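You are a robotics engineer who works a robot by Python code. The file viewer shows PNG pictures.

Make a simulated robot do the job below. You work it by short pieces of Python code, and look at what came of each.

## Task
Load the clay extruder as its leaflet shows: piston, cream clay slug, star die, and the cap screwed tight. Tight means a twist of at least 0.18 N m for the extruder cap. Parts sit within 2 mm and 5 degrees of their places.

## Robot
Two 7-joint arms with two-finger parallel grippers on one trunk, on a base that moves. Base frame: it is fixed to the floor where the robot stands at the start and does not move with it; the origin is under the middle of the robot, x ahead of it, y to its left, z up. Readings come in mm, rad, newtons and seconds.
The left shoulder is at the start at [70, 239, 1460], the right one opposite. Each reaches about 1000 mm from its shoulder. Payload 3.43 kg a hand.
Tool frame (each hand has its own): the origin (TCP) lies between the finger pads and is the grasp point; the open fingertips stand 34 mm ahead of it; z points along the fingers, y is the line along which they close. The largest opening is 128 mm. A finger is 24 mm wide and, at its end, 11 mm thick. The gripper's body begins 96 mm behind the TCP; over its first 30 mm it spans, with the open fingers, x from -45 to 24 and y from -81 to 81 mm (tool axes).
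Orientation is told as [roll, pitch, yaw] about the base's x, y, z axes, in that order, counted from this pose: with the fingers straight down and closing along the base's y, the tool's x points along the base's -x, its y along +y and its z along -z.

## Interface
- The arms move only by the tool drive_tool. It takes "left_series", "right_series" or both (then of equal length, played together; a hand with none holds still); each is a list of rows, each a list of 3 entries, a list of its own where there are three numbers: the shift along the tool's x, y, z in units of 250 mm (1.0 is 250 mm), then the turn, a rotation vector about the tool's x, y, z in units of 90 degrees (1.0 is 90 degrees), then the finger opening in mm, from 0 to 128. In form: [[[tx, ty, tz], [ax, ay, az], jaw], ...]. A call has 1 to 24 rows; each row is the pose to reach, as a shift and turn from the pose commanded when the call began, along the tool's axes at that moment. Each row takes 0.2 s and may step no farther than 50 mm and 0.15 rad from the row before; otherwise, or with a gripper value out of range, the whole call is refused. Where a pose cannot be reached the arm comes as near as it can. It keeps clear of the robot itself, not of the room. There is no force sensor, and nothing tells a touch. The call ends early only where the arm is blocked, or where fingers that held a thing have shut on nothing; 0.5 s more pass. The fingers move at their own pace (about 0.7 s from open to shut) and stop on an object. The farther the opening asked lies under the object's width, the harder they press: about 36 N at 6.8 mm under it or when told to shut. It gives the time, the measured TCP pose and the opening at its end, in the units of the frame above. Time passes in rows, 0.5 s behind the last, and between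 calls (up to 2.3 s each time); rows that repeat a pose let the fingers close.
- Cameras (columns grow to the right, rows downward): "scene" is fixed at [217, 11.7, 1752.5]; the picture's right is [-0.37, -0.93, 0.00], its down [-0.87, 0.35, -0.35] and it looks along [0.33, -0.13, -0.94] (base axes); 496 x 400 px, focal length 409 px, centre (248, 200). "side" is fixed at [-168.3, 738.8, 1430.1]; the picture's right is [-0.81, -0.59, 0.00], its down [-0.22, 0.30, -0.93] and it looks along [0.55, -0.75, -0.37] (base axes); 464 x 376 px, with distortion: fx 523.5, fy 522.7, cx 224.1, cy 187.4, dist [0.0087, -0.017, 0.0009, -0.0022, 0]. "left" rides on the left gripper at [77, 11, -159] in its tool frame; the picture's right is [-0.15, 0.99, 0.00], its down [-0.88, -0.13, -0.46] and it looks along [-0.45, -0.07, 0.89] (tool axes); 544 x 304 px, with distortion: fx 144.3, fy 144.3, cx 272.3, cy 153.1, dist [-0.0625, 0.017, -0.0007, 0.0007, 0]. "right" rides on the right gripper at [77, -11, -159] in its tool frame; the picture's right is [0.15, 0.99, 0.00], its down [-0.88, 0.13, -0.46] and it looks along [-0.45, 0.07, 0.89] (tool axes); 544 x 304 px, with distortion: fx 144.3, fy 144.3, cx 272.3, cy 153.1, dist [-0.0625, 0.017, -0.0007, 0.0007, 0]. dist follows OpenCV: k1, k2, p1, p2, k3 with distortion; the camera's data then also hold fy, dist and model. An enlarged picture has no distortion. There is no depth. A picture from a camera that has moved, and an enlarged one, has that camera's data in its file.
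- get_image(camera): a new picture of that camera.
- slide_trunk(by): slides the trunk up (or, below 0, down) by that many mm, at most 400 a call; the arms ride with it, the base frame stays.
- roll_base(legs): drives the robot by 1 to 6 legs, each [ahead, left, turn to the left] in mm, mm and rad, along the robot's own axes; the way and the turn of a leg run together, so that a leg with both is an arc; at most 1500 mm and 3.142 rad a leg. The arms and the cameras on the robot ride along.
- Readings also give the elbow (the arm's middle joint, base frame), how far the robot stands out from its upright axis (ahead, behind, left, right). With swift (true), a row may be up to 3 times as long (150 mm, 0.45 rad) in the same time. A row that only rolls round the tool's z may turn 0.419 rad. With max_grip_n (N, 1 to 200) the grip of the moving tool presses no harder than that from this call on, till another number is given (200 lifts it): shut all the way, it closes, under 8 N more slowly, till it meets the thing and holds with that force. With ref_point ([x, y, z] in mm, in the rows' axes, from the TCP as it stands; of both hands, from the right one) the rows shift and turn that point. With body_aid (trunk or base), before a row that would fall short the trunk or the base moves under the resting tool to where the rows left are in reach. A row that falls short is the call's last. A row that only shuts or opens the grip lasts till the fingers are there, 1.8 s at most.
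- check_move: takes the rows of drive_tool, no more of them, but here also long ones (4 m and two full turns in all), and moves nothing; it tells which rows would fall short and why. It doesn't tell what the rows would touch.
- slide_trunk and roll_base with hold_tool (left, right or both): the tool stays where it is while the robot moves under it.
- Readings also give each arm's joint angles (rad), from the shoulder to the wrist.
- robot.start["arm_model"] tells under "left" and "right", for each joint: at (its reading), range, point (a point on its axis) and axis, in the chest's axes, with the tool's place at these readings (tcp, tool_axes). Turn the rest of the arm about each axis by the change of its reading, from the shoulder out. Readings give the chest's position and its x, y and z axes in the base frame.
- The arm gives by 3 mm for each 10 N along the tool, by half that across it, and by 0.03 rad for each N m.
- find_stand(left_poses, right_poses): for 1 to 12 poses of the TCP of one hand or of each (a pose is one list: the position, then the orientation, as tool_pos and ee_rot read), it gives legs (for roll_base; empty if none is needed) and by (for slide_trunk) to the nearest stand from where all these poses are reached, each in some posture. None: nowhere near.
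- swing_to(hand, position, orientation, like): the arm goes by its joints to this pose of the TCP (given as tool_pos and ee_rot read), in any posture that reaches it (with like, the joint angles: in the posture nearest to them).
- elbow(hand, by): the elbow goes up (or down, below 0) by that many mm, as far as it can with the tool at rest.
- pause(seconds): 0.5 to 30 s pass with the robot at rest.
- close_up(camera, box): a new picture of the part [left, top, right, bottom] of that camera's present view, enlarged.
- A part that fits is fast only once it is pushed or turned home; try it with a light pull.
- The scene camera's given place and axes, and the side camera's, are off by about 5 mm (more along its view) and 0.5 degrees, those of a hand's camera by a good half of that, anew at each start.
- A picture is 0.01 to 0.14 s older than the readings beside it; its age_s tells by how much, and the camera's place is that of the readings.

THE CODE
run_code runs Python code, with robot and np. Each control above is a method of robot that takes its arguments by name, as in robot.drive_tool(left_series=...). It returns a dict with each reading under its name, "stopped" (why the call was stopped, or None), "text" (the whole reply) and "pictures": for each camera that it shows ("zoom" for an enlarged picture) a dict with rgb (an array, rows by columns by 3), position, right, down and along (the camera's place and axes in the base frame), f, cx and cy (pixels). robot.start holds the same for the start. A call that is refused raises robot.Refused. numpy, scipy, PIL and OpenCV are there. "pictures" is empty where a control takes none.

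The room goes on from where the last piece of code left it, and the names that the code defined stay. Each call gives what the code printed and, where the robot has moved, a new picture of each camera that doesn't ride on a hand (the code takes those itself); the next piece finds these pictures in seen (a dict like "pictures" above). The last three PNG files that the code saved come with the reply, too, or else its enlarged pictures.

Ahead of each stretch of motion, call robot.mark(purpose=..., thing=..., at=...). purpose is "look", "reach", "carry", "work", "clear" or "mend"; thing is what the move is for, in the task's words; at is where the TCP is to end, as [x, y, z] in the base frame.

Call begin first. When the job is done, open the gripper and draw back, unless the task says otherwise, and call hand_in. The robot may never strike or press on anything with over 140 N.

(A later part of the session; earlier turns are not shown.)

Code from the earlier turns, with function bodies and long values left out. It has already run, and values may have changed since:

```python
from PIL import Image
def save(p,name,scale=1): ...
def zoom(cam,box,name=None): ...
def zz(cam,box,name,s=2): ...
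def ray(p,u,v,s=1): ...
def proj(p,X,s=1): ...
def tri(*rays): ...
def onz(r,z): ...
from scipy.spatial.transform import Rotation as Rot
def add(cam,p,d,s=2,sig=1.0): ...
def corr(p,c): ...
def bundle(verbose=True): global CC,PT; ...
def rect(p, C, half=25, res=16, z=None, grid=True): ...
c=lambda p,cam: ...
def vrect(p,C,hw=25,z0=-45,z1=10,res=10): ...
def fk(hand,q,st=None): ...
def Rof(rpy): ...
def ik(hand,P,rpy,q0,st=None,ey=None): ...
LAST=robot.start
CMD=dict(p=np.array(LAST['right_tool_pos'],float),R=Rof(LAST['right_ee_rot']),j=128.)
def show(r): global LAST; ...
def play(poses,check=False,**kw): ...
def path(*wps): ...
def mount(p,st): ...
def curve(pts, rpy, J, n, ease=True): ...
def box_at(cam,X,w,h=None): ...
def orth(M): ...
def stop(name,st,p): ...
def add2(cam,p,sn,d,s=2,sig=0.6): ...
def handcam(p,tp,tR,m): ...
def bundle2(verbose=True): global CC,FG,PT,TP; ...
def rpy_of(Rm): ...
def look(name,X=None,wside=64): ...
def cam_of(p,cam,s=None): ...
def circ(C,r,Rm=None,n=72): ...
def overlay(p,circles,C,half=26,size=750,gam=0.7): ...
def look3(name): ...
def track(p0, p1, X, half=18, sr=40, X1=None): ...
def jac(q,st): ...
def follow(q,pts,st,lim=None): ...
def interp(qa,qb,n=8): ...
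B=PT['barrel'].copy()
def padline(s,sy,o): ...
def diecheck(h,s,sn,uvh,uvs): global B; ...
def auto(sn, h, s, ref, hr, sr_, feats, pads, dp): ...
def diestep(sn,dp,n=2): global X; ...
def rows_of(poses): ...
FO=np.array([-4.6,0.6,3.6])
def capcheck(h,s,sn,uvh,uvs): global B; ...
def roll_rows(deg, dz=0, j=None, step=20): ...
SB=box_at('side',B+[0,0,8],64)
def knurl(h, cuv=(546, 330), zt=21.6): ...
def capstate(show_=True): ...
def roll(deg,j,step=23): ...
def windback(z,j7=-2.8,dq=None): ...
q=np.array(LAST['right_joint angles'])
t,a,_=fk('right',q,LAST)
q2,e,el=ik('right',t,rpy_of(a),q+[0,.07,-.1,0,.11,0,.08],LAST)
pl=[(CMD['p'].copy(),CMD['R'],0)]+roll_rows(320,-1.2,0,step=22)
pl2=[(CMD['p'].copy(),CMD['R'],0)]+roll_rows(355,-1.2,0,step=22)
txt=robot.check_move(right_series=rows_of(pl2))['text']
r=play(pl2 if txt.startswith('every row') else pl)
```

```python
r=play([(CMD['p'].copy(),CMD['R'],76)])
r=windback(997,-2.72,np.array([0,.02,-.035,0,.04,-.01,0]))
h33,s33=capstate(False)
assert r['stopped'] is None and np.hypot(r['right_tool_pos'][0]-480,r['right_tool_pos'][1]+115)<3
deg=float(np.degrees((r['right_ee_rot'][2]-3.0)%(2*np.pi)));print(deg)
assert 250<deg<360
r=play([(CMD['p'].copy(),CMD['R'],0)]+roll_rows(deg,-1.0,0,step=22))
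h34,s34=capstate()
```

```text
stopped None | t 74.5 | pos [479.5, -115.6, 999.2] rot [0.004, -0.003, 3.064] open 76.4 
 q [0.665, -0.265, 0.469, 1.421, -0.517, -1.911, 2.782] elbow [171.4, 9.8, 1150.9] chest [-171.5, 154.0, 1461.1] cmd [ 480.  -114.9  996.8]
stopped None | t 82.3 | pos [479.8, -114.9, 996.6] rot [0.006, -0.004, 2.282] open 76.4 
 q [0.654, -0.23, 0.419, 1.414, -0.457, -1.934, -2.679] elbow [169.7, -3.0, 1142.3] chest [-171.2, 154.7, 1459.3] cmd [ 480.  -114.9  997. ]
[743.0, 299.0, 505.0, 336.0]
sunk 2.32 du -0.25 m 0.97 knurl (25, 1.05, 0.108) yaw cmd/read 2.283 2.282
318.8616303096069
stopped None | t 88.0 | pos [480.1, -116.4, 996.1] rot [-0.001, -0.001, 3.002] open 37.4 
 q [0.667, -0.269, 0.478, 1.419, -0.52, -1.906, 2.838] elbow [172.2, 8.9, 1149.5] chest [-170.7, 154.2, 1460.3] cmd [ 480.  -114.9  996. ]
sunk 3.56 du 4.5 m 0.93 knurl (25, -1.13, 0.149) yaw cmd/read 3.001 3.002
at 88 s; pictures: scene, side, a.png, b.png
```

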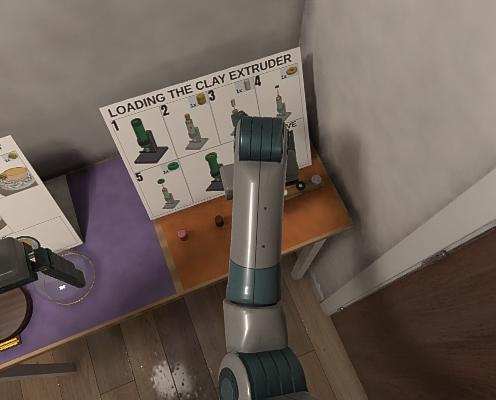

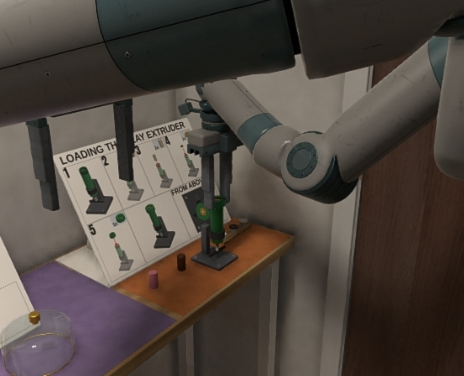

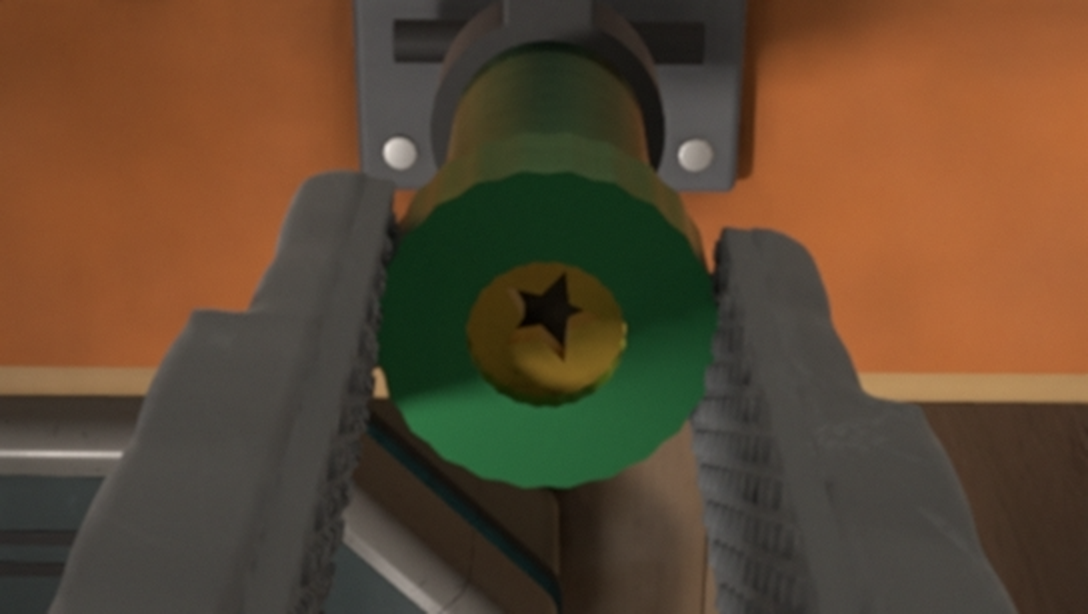

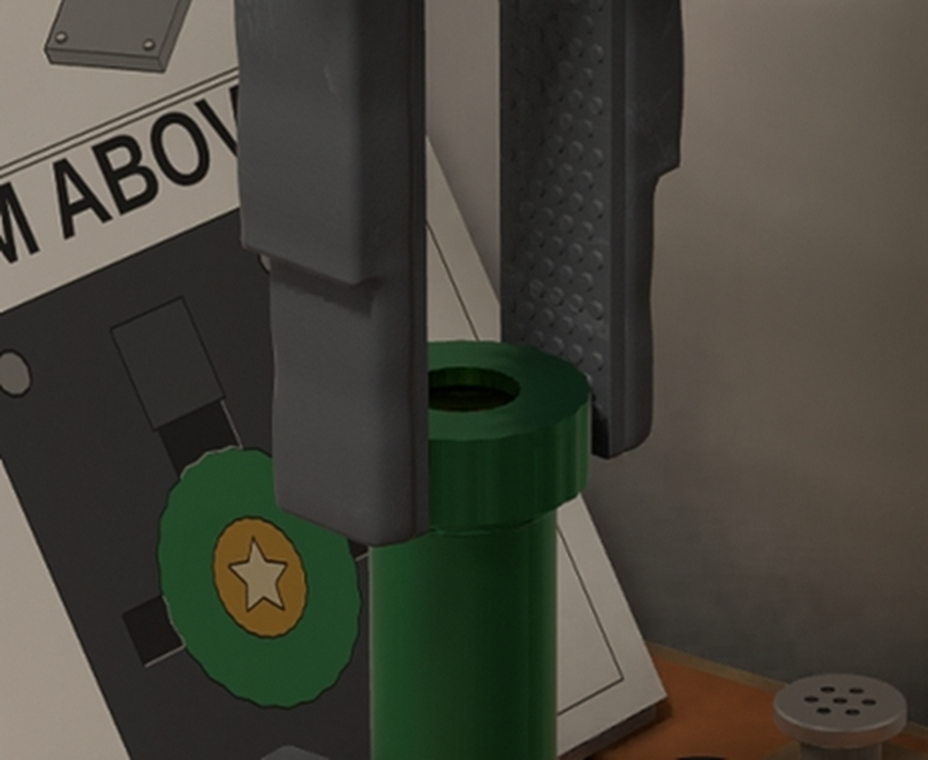

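```python
def stroke(z,deg=None):
    r=play([(CMD['p'].copy(),CMD['R'],64)])
    r=windback(z,-2.72,np.array([0,.02,-.035,0,.04,-.01,0]))
    a=capstate(False)
    assert r['stopped'] is None and np.hypot(r['right_tool_pos'][0]-480,r['right_tool_pos'][1]+115)<3
    full=float(np.degrees((r['right_ee_rot'][2]-3.0)%(2*np.pi)));assert 250<full<360
    deg=deg or full;print(deg)
    r=play([(CMD['p'].copy(),CMD['R'],0)]+roll_rows(deg,-1.0,0,step=22))
    return a,capstate()
(h35,s35),(h36,s36)=stroke(996)
save(s35,'c.png',2)
```

```text
stopped None | t 88.9 | pos [480.0, -114.0, 995.7] rot [0.001, -0.005, 2.998] open 64.5 
 q [0.667, -0.269, 0.48, 1.417, -0.522, -1.906, 2.841] elbow [170.5, 12.6, 1149.4] chest [-171.5, 154.5, 1458.3] cmd [ 480.  -114.9  996. ]
stopped None | t 97.0 | pos [478.9, -115.0, 996.4] rot [-0.003, -0.001, 2.278] open 64.5 
 q [0.649, -0.236, 0.426, 1.419, -0.461, -1.927, -2.679] elbow [165.8, 1.5, 1142.5] chest [-171.8, 154.4, 1458.0] cmd [ 480.  -114.9  996. ]
[741.0, 299.0, 505.0, 337.0]
sunk 3.64 du -0.25 m 0.95 knurl (25, 5.4, 0.095) yaw cmd/read 2.276 2.278
318.6324471915546
stopped None | t 102.1 | pos [480.5, -114.8, 994.4] rot [0.005, 0.001, 3.002] open 38.3 
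 q [0.665, -0.265, 0.475, 1.412, -0.517, -1.901, 2.843] elbow [170.6, 8.4, 1152.6] chest [-170.1, 153.5, 1461.0] cmd [ 480.  -114.9  995. ]
sunk 4.89 du 2.5 m 0.9 knurl (25, 2.41, 0.116) yaw cmd/read 2.998 3.002
at 102 s; pictures: scene, side, a.png, b.png, c.png
```

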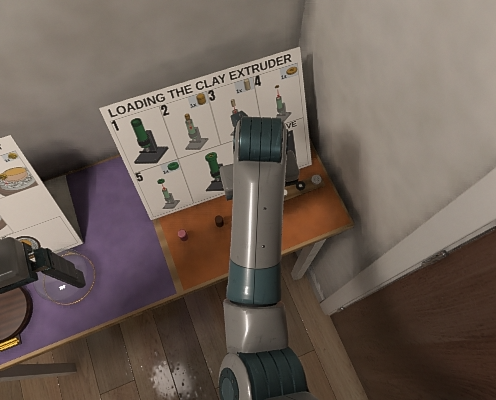

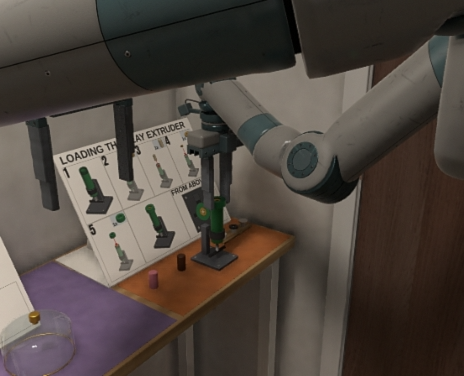

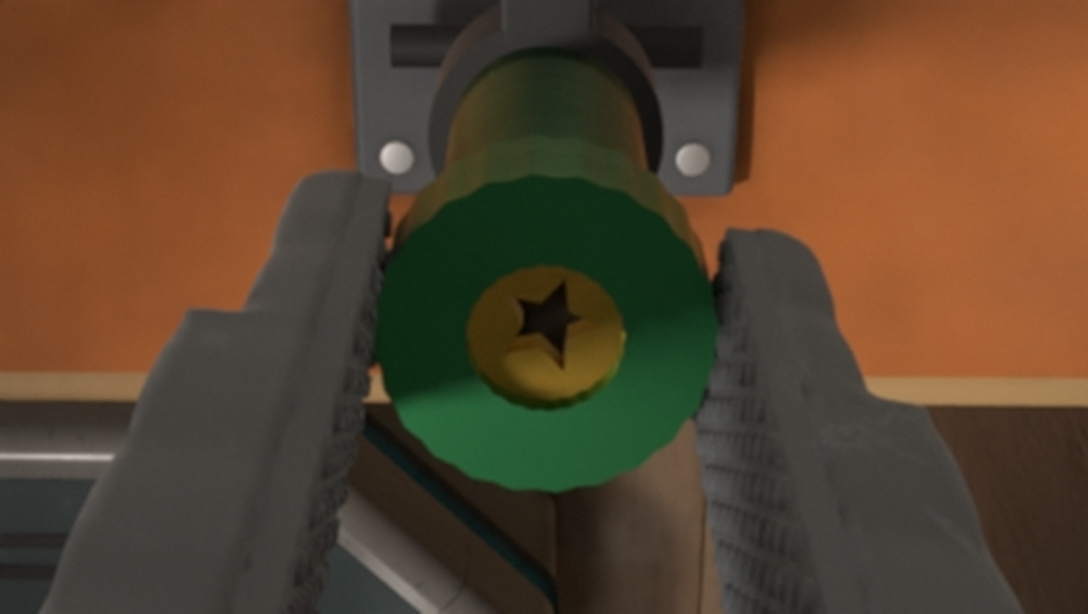

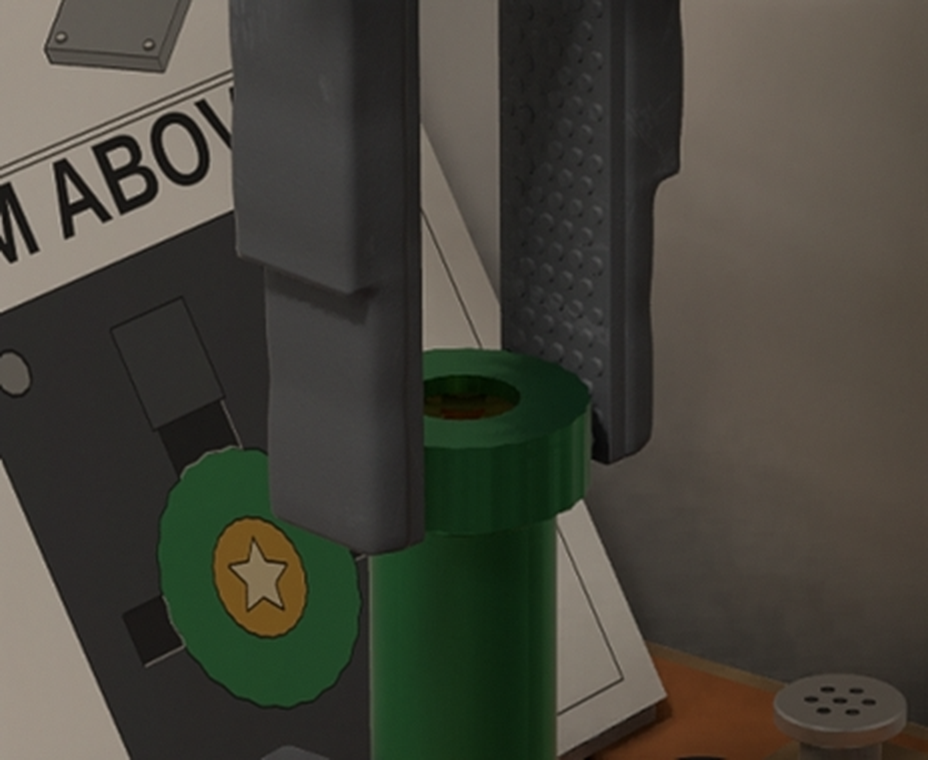

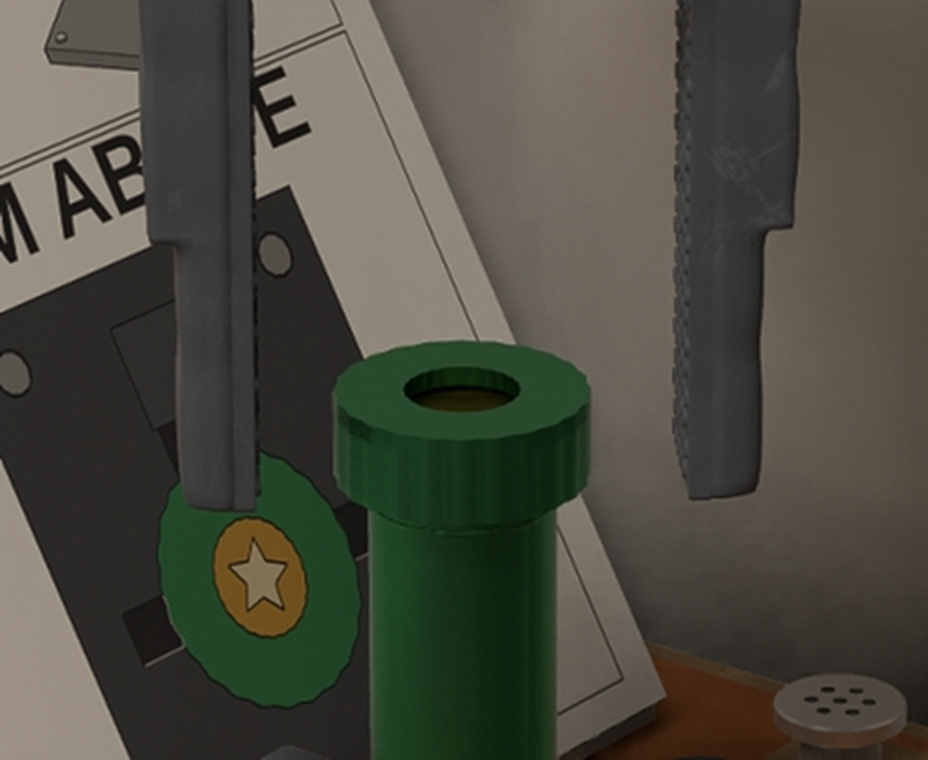

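```python
(h37,s37),(h38,s38)=stroke(995,225)
save(h37,'c.png',2)
```

```text
stopped None | t 102.7 | pos [480.5, -114.8, 995.5] rot [0.005, 0.001, 3.0] open 64.4 
 q [0.667, -0.265, 0.475, 1.412, -0.518, -1.902, 2.843] elbow [173.1, 9.6, 1152.6] chest [-170.6, 153.6, 1461.1] cmd [ 480.  -114.9  995. ]
stopped None | t 110.6 | pos [480.3, -114.7, 995.3] rot [0.003, -0.002, 2.28] open 64.4 
 q [0.653, -0.236, 0.426, 1.412, -0.464, -1.925, -2.683] elbow [169.5, -1.6, 1144.1] chest [-170.5, 153.6, 1460.5] cmd [ 480.  -114.9  995. ]
[743.0, 299.0, 505.0, 336.0]
sunk 4.89 du 0.25 m 0.88 knurl (25, -5.58, 0.118) yaw cmd/read 2.28 2.28
225
stopped None | t 114.8 | pos [480.2, -116.0, 994.9] rot [0.005, -0.003, -1.647] open 38.3 
 q [0.656, -0.255, 0.456, 1.415, -0.492, -1.904, 1.223] elbow [171.1, 6.8, 1146.3] chest [-170.6, 153.6, 1461.1] cmd [ 480.  -114.9  994. ]
sunk 5.8 du 1.25 m 0.6 knurl (25, 5.91, 0.143) yaw cmd/read -1.647 -1.647
at 115 s; pictures: scene, side, a.png, b.png, c.png
```

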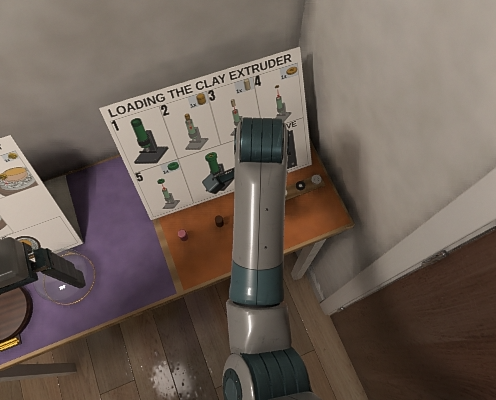

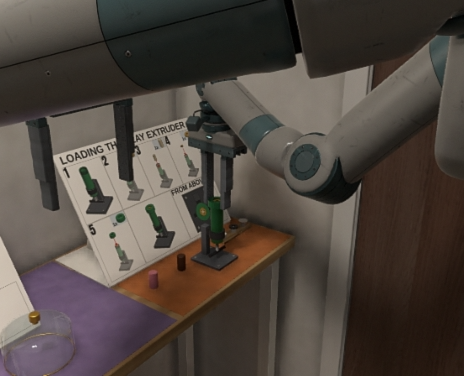

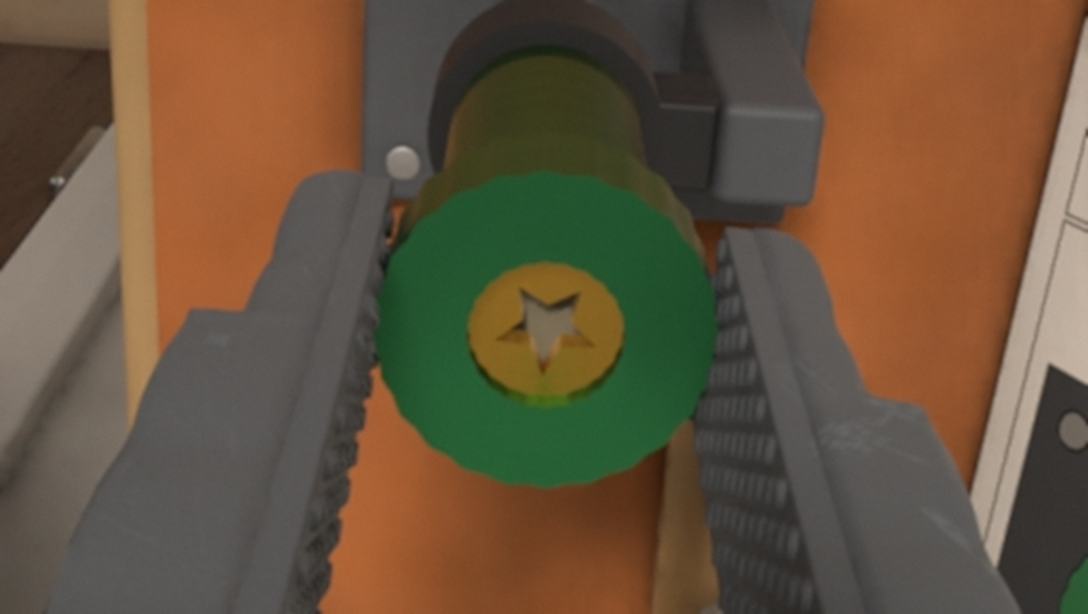

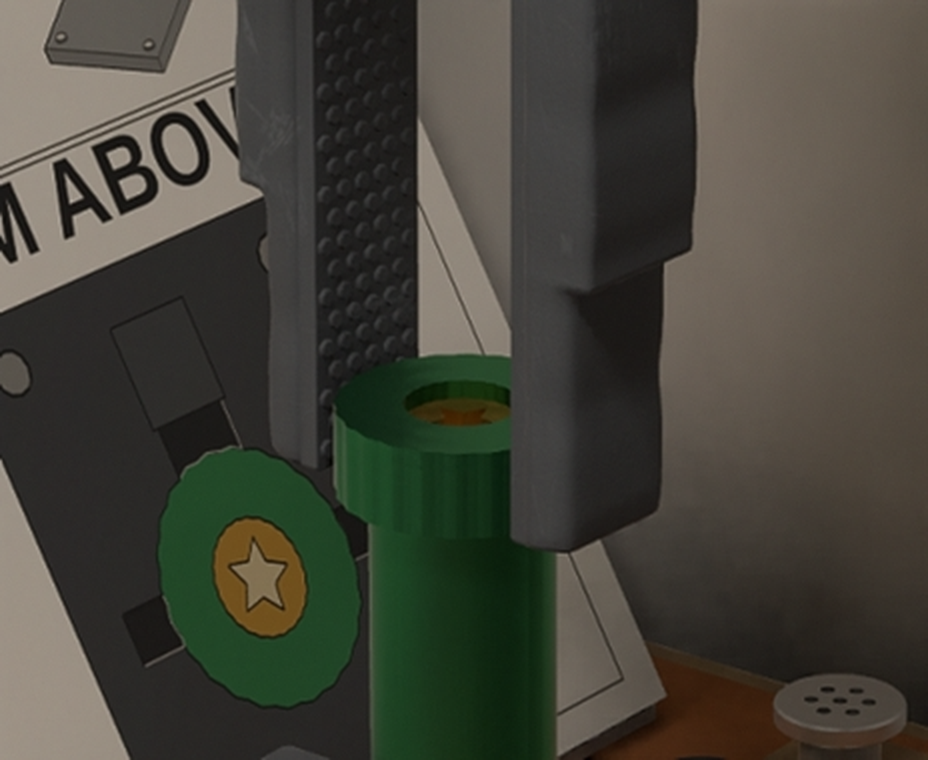

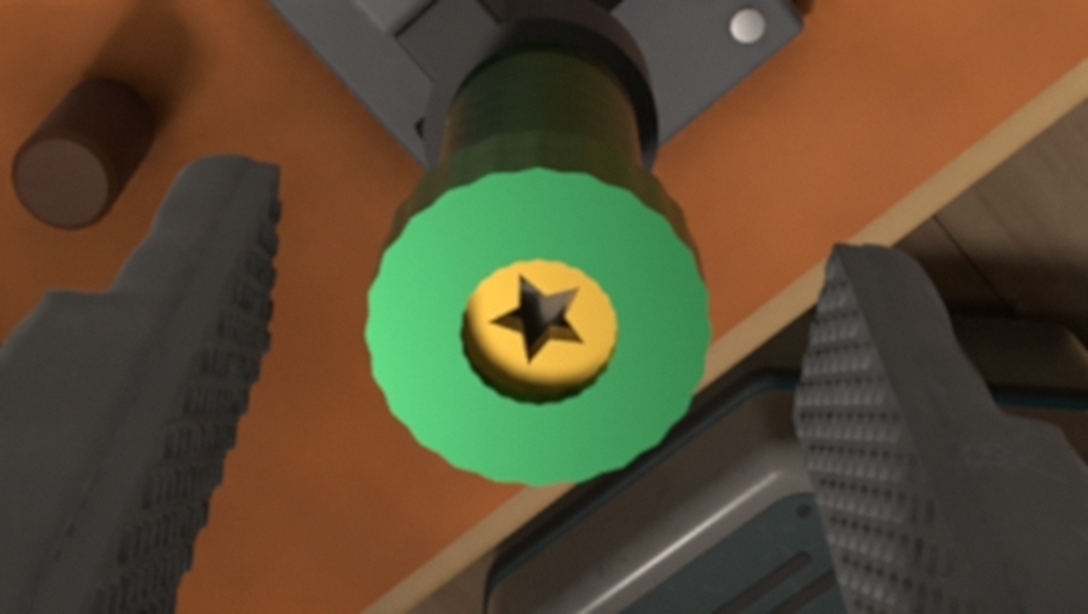

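```python
r=play(roll(50,0,12));h39,s39=capstate()
```

```text
stopped None | t 116.6 | pos [479.4, -114.8, 994.5] rot [0.004, 0.003, -2.509] open 38.0 
 q [0.658, -0.26, 0.466, 1.421, -0.503, -1.904, 2.075] elbow [171.5, 4.6, 1150.7] chest [-170.1, 153.3, 1460.7] cmd [ 480.  -114.9  994. ]
sunk -8.28 du -10.25 m 0.83 knurl (25, 5.98, 0.15) yaw cmd/read -2.52 -2.509
at 117 s; pictures: scene, side, a.png, b.png
```

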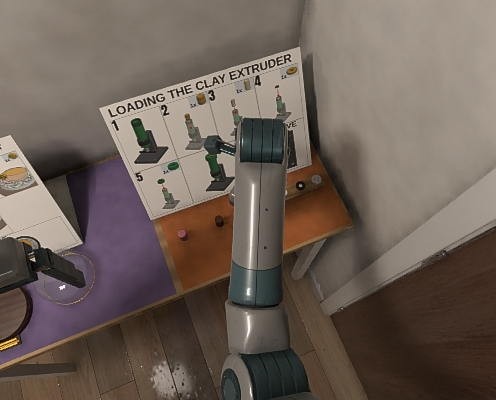

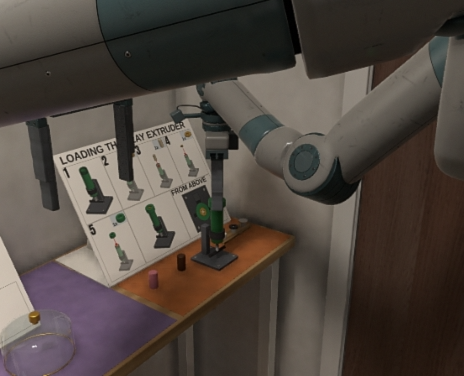

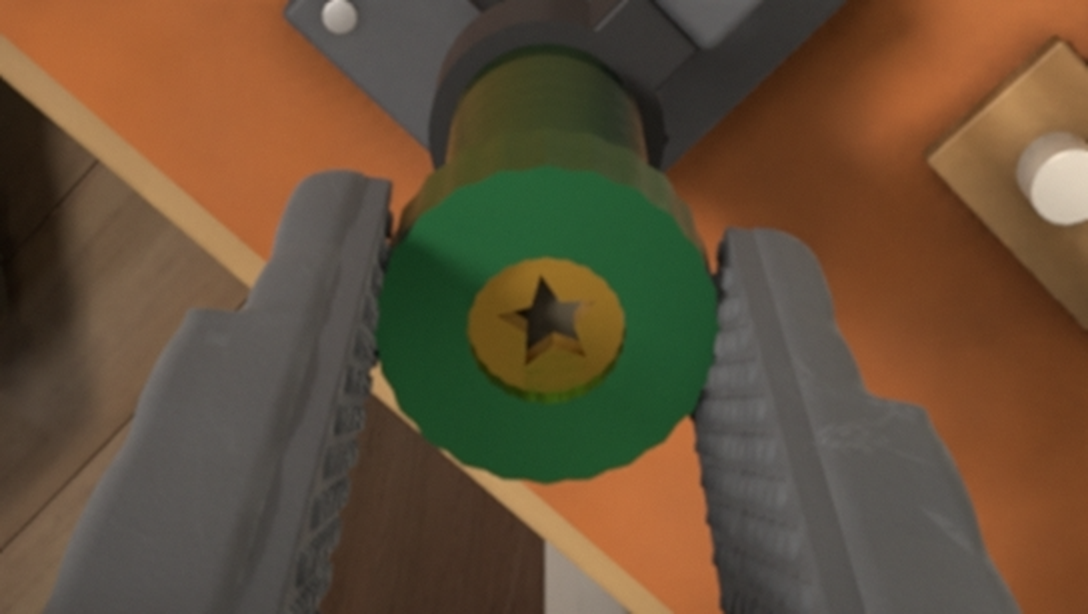

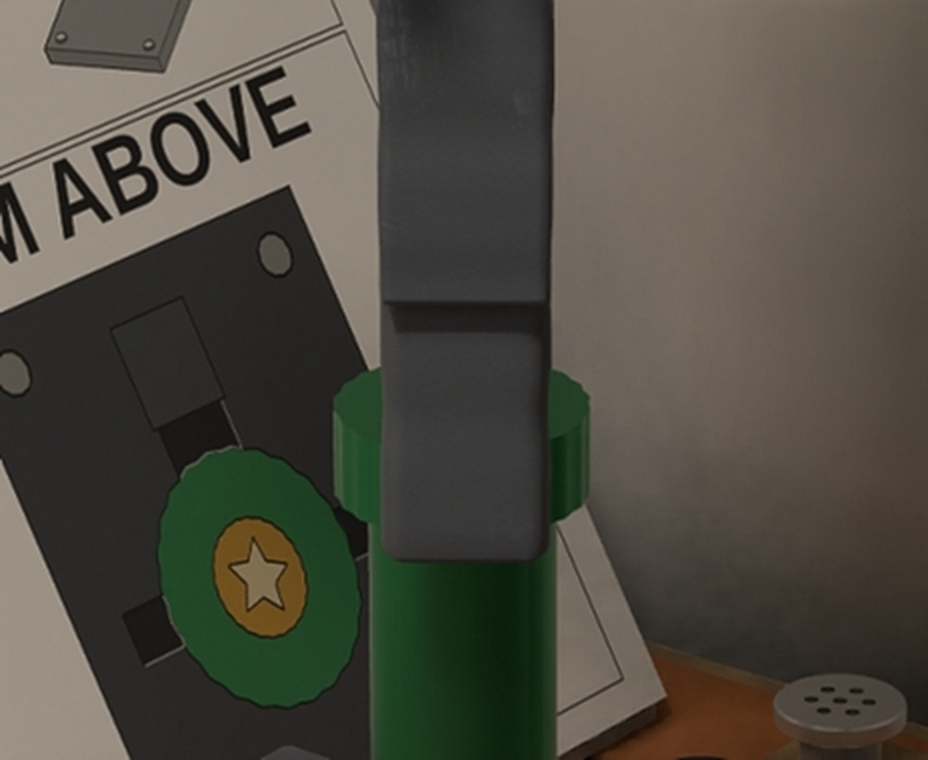

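```python
r=play(roll(21,0,7));h40,s40=capstate()
def topview(h,yaw,cuv):
    H=handcam(h,np.zeros(3),Rof([0,0,yaw]),CC['right']);C=onz(ray(H,*cuv,2),-21);return rect(H,C,25,12,grid=False)
Image.fromarray(np.hstack([topview(h38,-1.647,(546,336)),topview(h39,-2.509,(546,332)),topview(h40,LAST['right_ee_rot'][2],(546,332))])).save('c.png')
```

```text
stopped None | t 118.0 | pos [479.2, -114.5, 994.8] rot [-0.003, -0.002, -2.879] open 37.4 
 q [0.661, -0.26, 0.469, 1.412, -0.508, -1.906, 2.445] elbow [171.7, 6.5, 1146.6] chest [-170.6, 153.6, 1461.2] cmd [ 480.  -114.9  994. ]
sunk -8.28 du -25.0 m 0.62 knurl (24, 0.64, 0.155) yaw cmd/read -2.886 -2.879
at 118 s; pictures: scene, side, a.png, b.png, c.png
```

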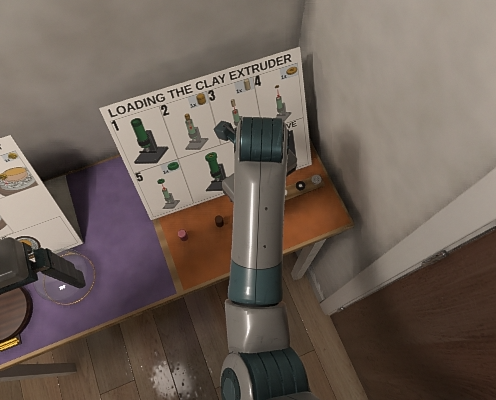

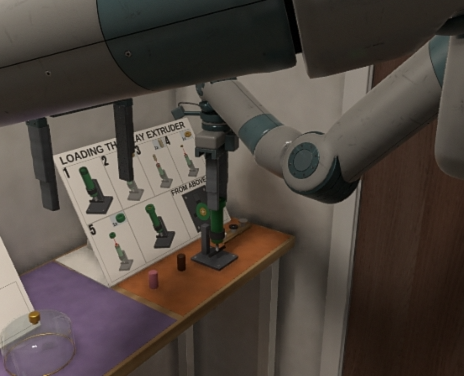

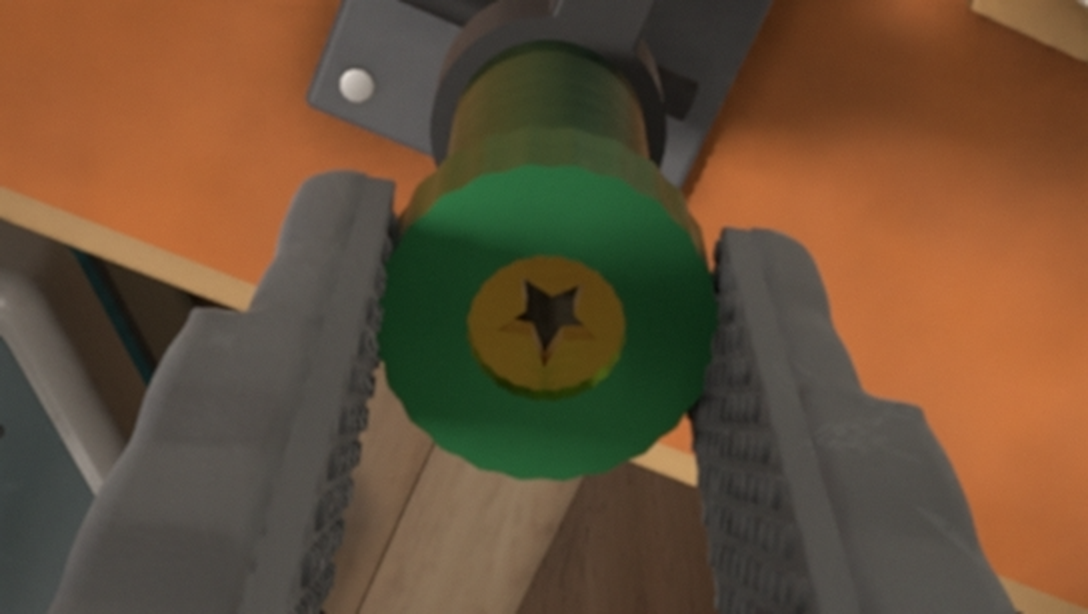

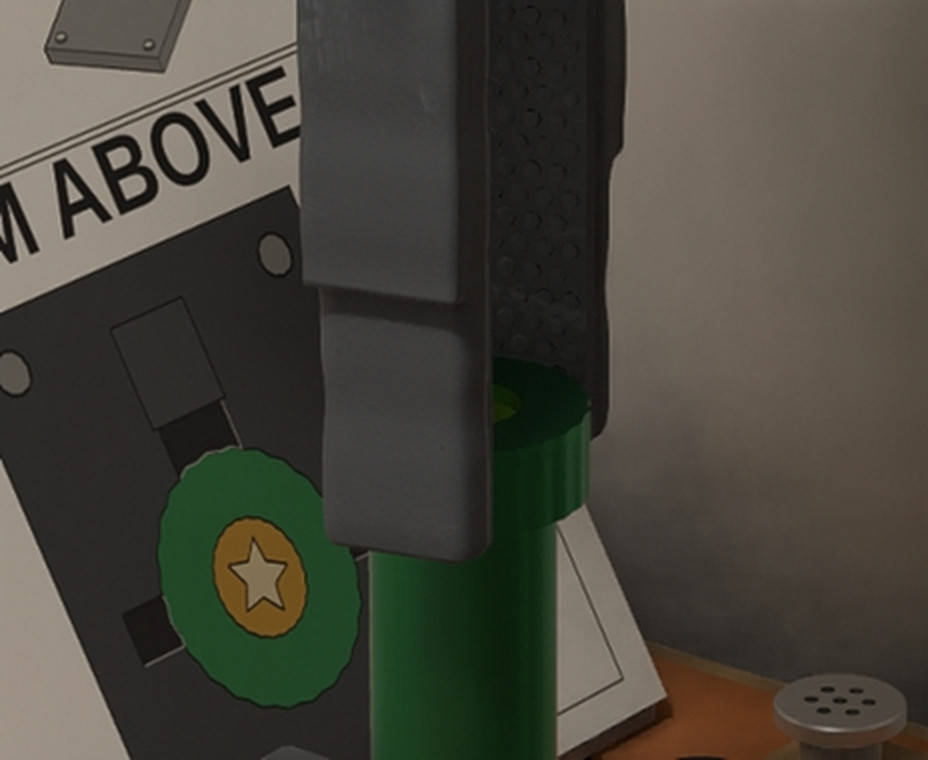

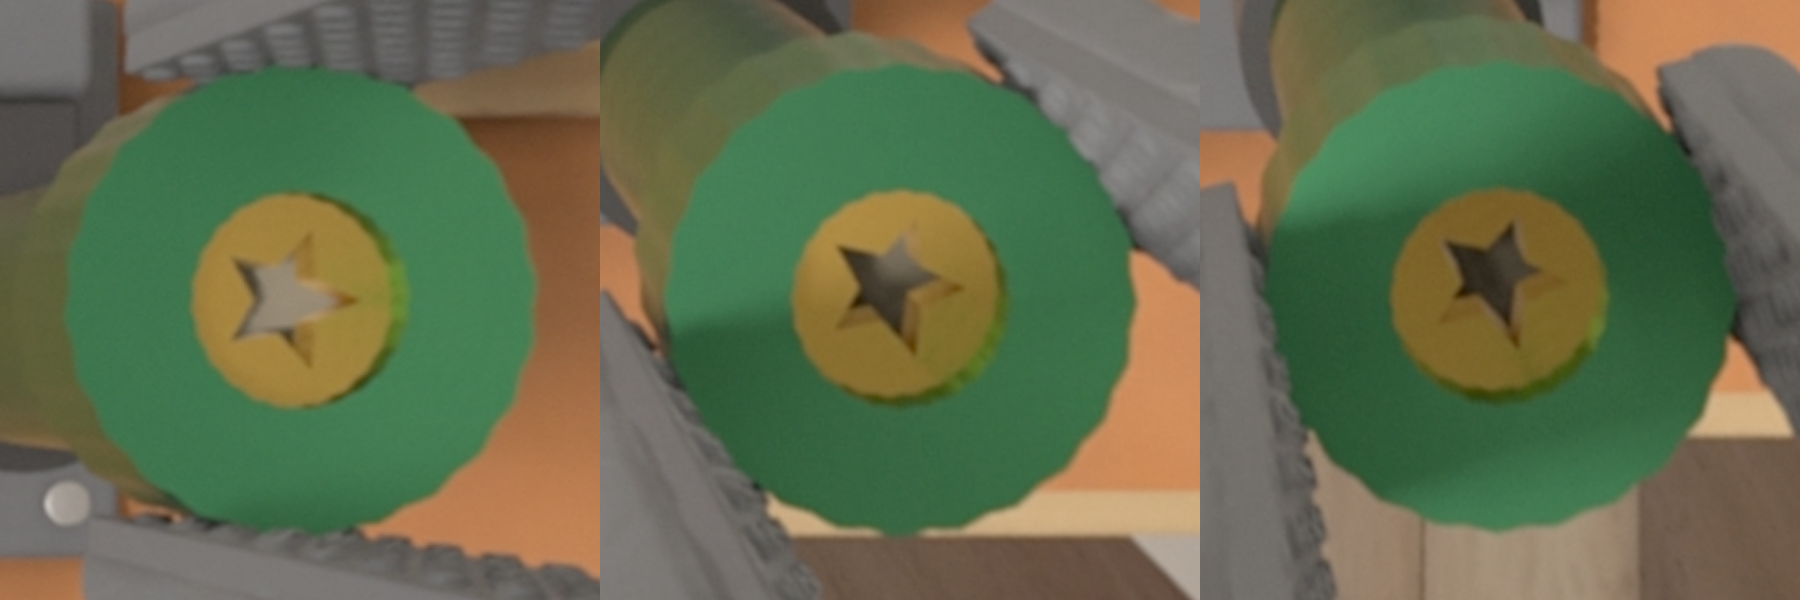

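```python
r=play([(CMD['p'].copy(),CMD['R'],0)]+roll(21,0,7),max_grip_n=34);h41,s41=capstate()
Image.fromarray(np.hstack([topview(h39,-2.509,(546,332)),topview(h40,-2.879,(547,330)),topview(h41,LAST['right_ee_rot'][2],(547,330))])).save('c.png')
```

```text
stopped None | t 119.4 | pos [480.2, -115.5, 995.2] rot [0.001, -0.005, 3.047] open 38.0 
 q [0.665, -0.26, 0.468, 1.41, -0.508, -1.909, 2.803] elbow [172.1, 7.2, 1149.7] chest [-170.5, 153.6, 1460.5] cmd [ 480.  -114.9  994. ]
sunk 5.96 du 5.25 m 0.65 knurl (24, 5.72, 0.16) yaw cmd/read 3.03 3.047
at 119 s; pictures: scene, side, a.png, b.png, c.png
```

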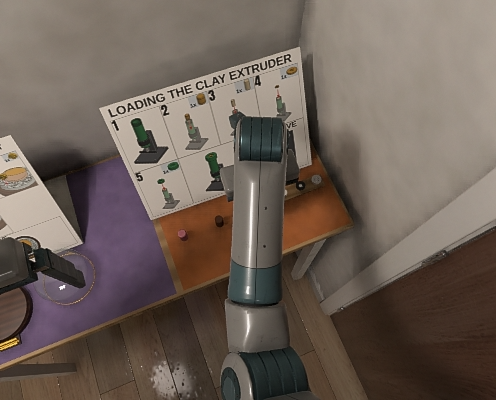

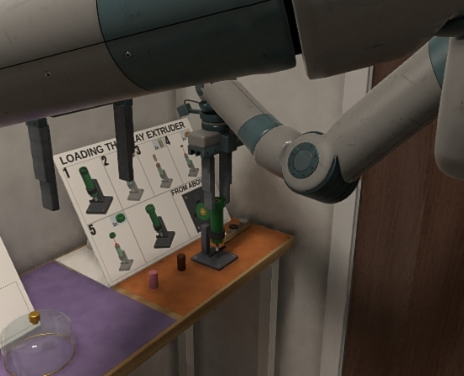

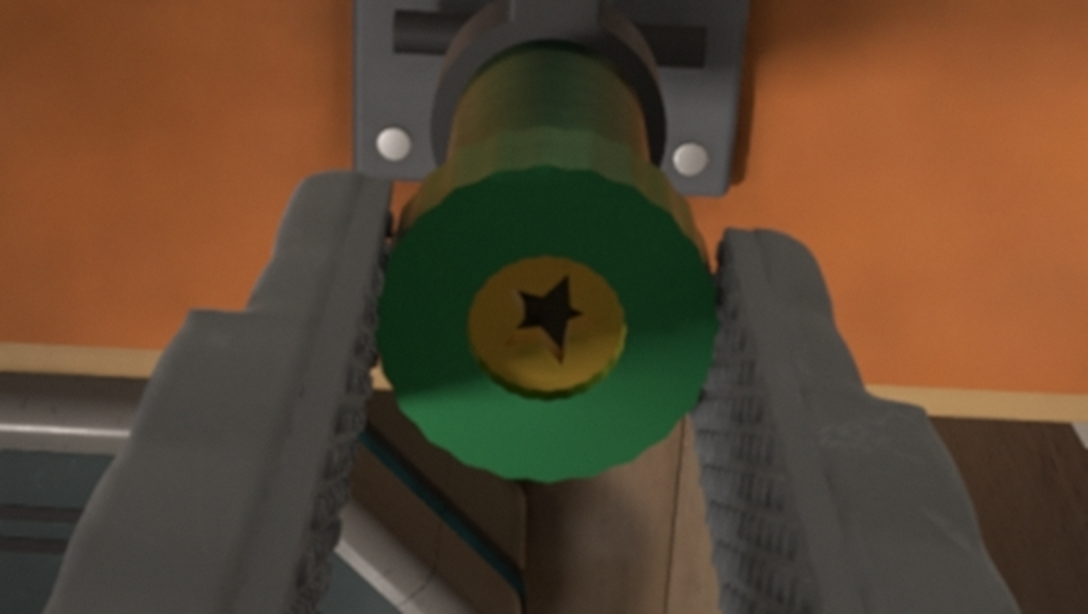

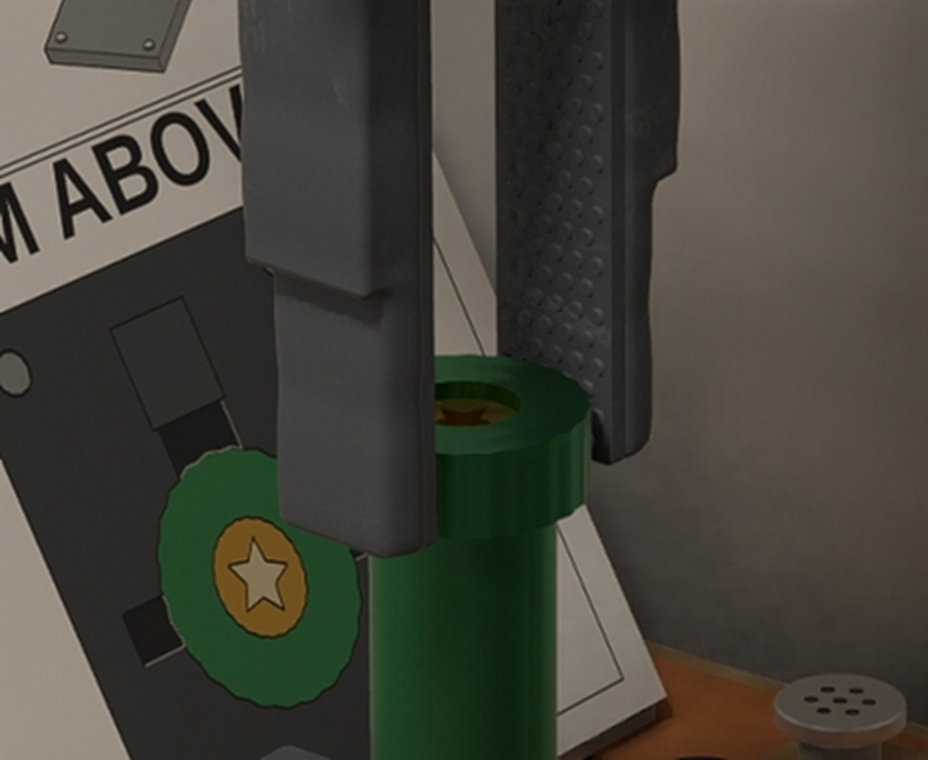

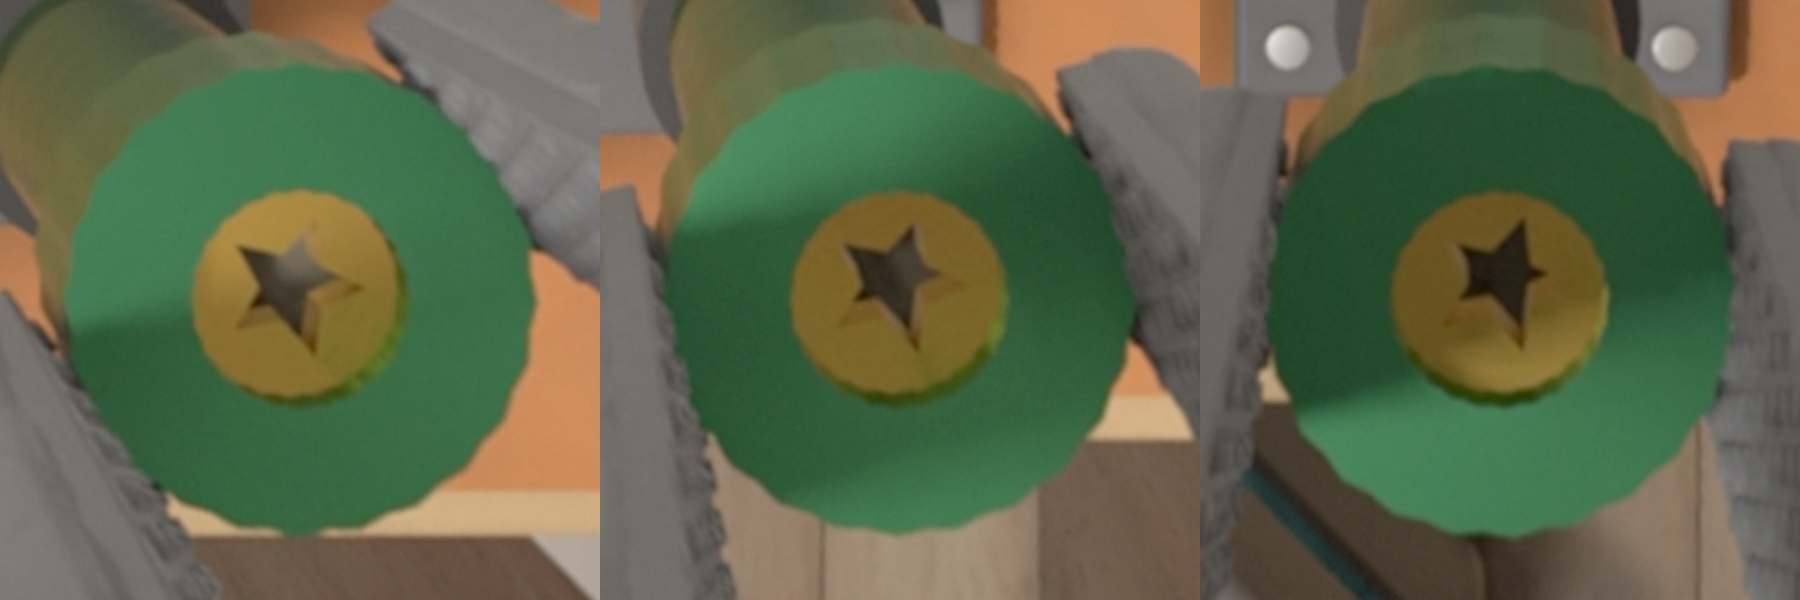

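```python
p0=CMD['p'].copy();Rr=CMD['R']
tilt=lambda d:Rot.from_euler('y',-d,degrees=True).as_matrix()@Rr
pl=[(p0,Rr,80),(p0+[0,0,22],tilt(1),80),(p0+[4,0,55],tilt(7),80),(p0+[10,0,90],tilt(13),80)]
o=ik('right',pl[-1][0]+FO,rpy_of(pl[-1][1]),np.array(LAST['right_joint angles']),LAST);print(o)
play(pl,check=True)
robot.mark(purpose='clear',thing='cap',at=list(map(float,pl[-1][0])))
r=play(pl);print(r['stands out'])
sF=zz('side',SB,'a.png');sG=zz('side',[130,180,300,320],'b.png');hF=zz('right',box_at('right',B,110),'c.png')
```

```text
(array([ 0.67 , -0.306,  0.439,  1.689, -0.478, -1.954,  2.755]), np.float64(0.0003661209888400332), array([ 171.025,   26.815, 1155.872]))
4 every row is in reach
stopped None | t 121.1 | pos [488.0, -116.1, 1083.8] rot [-0.025, 0.221, 3.026] open 79.9 
 q [0.649, -0.264, 0.387, 1.695, -0.421, -1.979, 2.805] elbow [168.5, 13.8, 1146.4] chest [-170.4, 153.6, 1460.9] cmd [ 490.  -114.9 1084. ]
[727.0, 299.0, 505.0, 332.0]
at 121 s; pictures: scene, side, a.png, b.png, c.png
```

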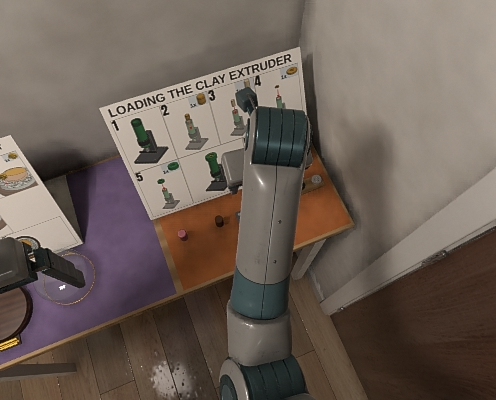

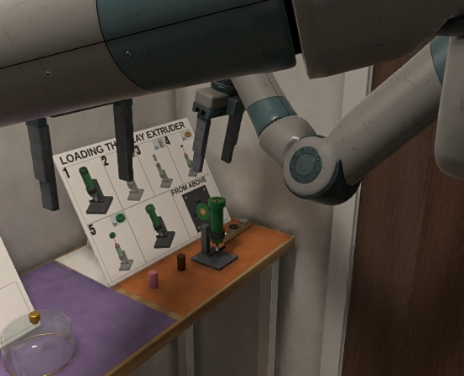

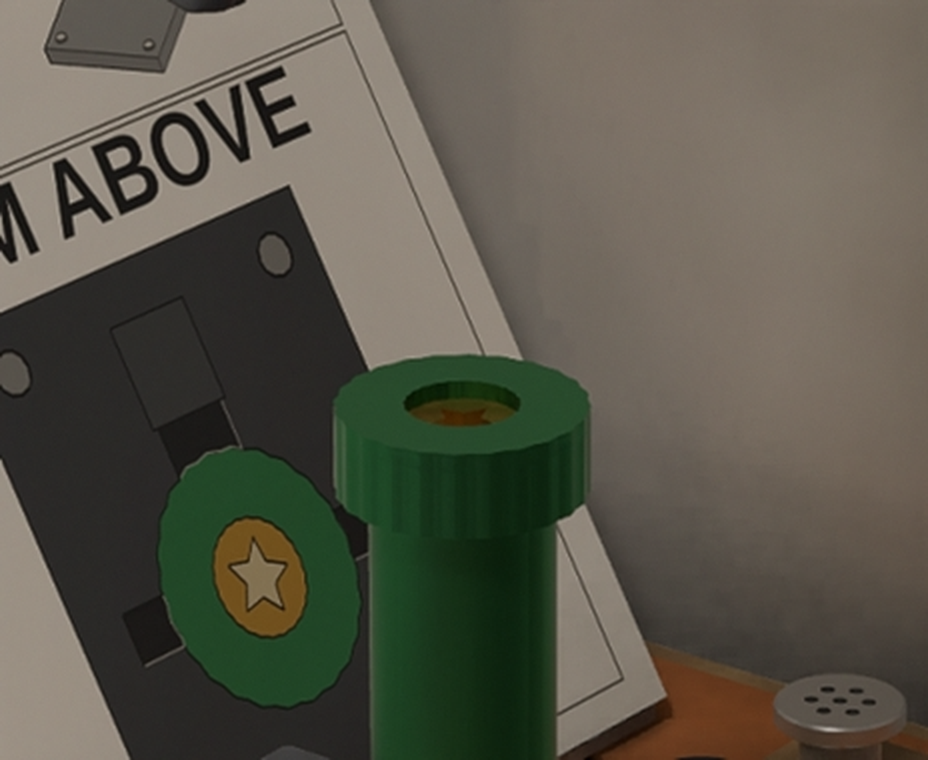

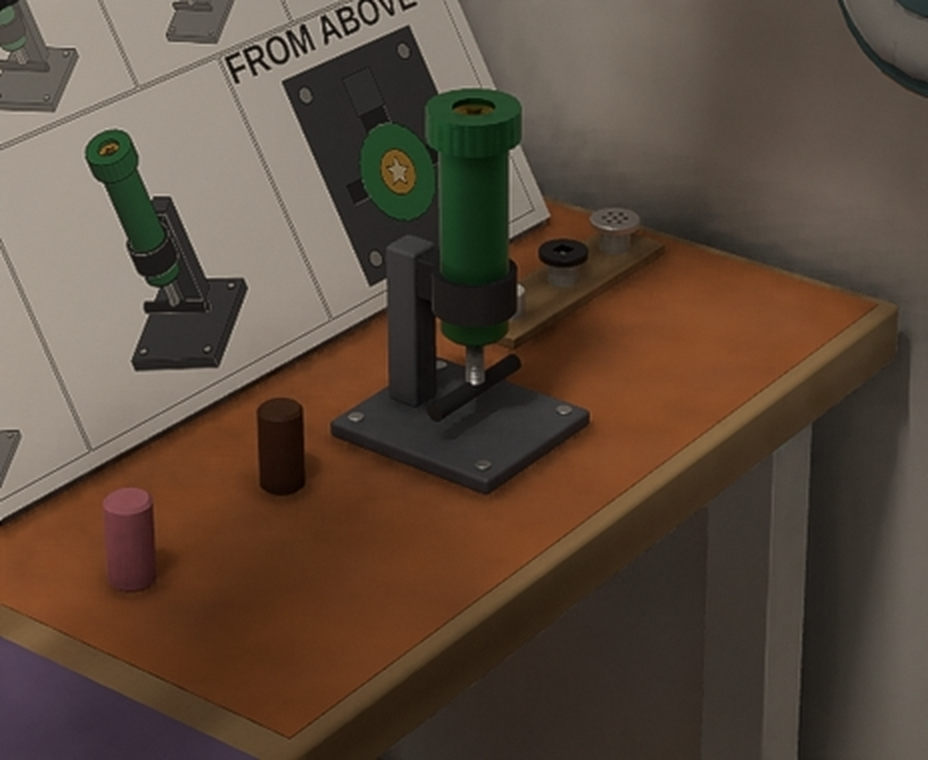

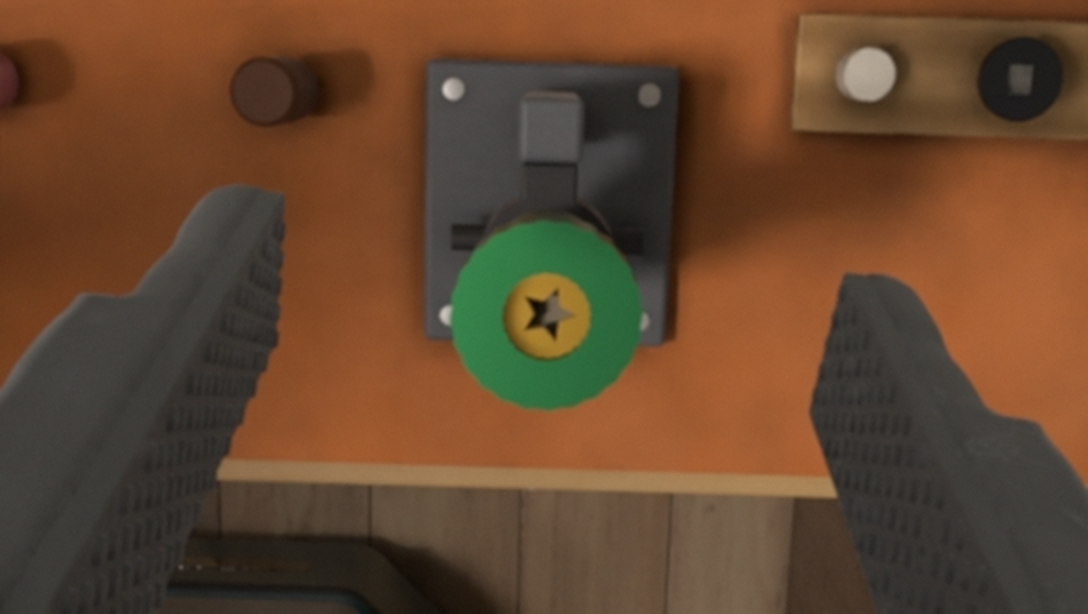

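Request:
hand_in()

```text
Handed in.
```

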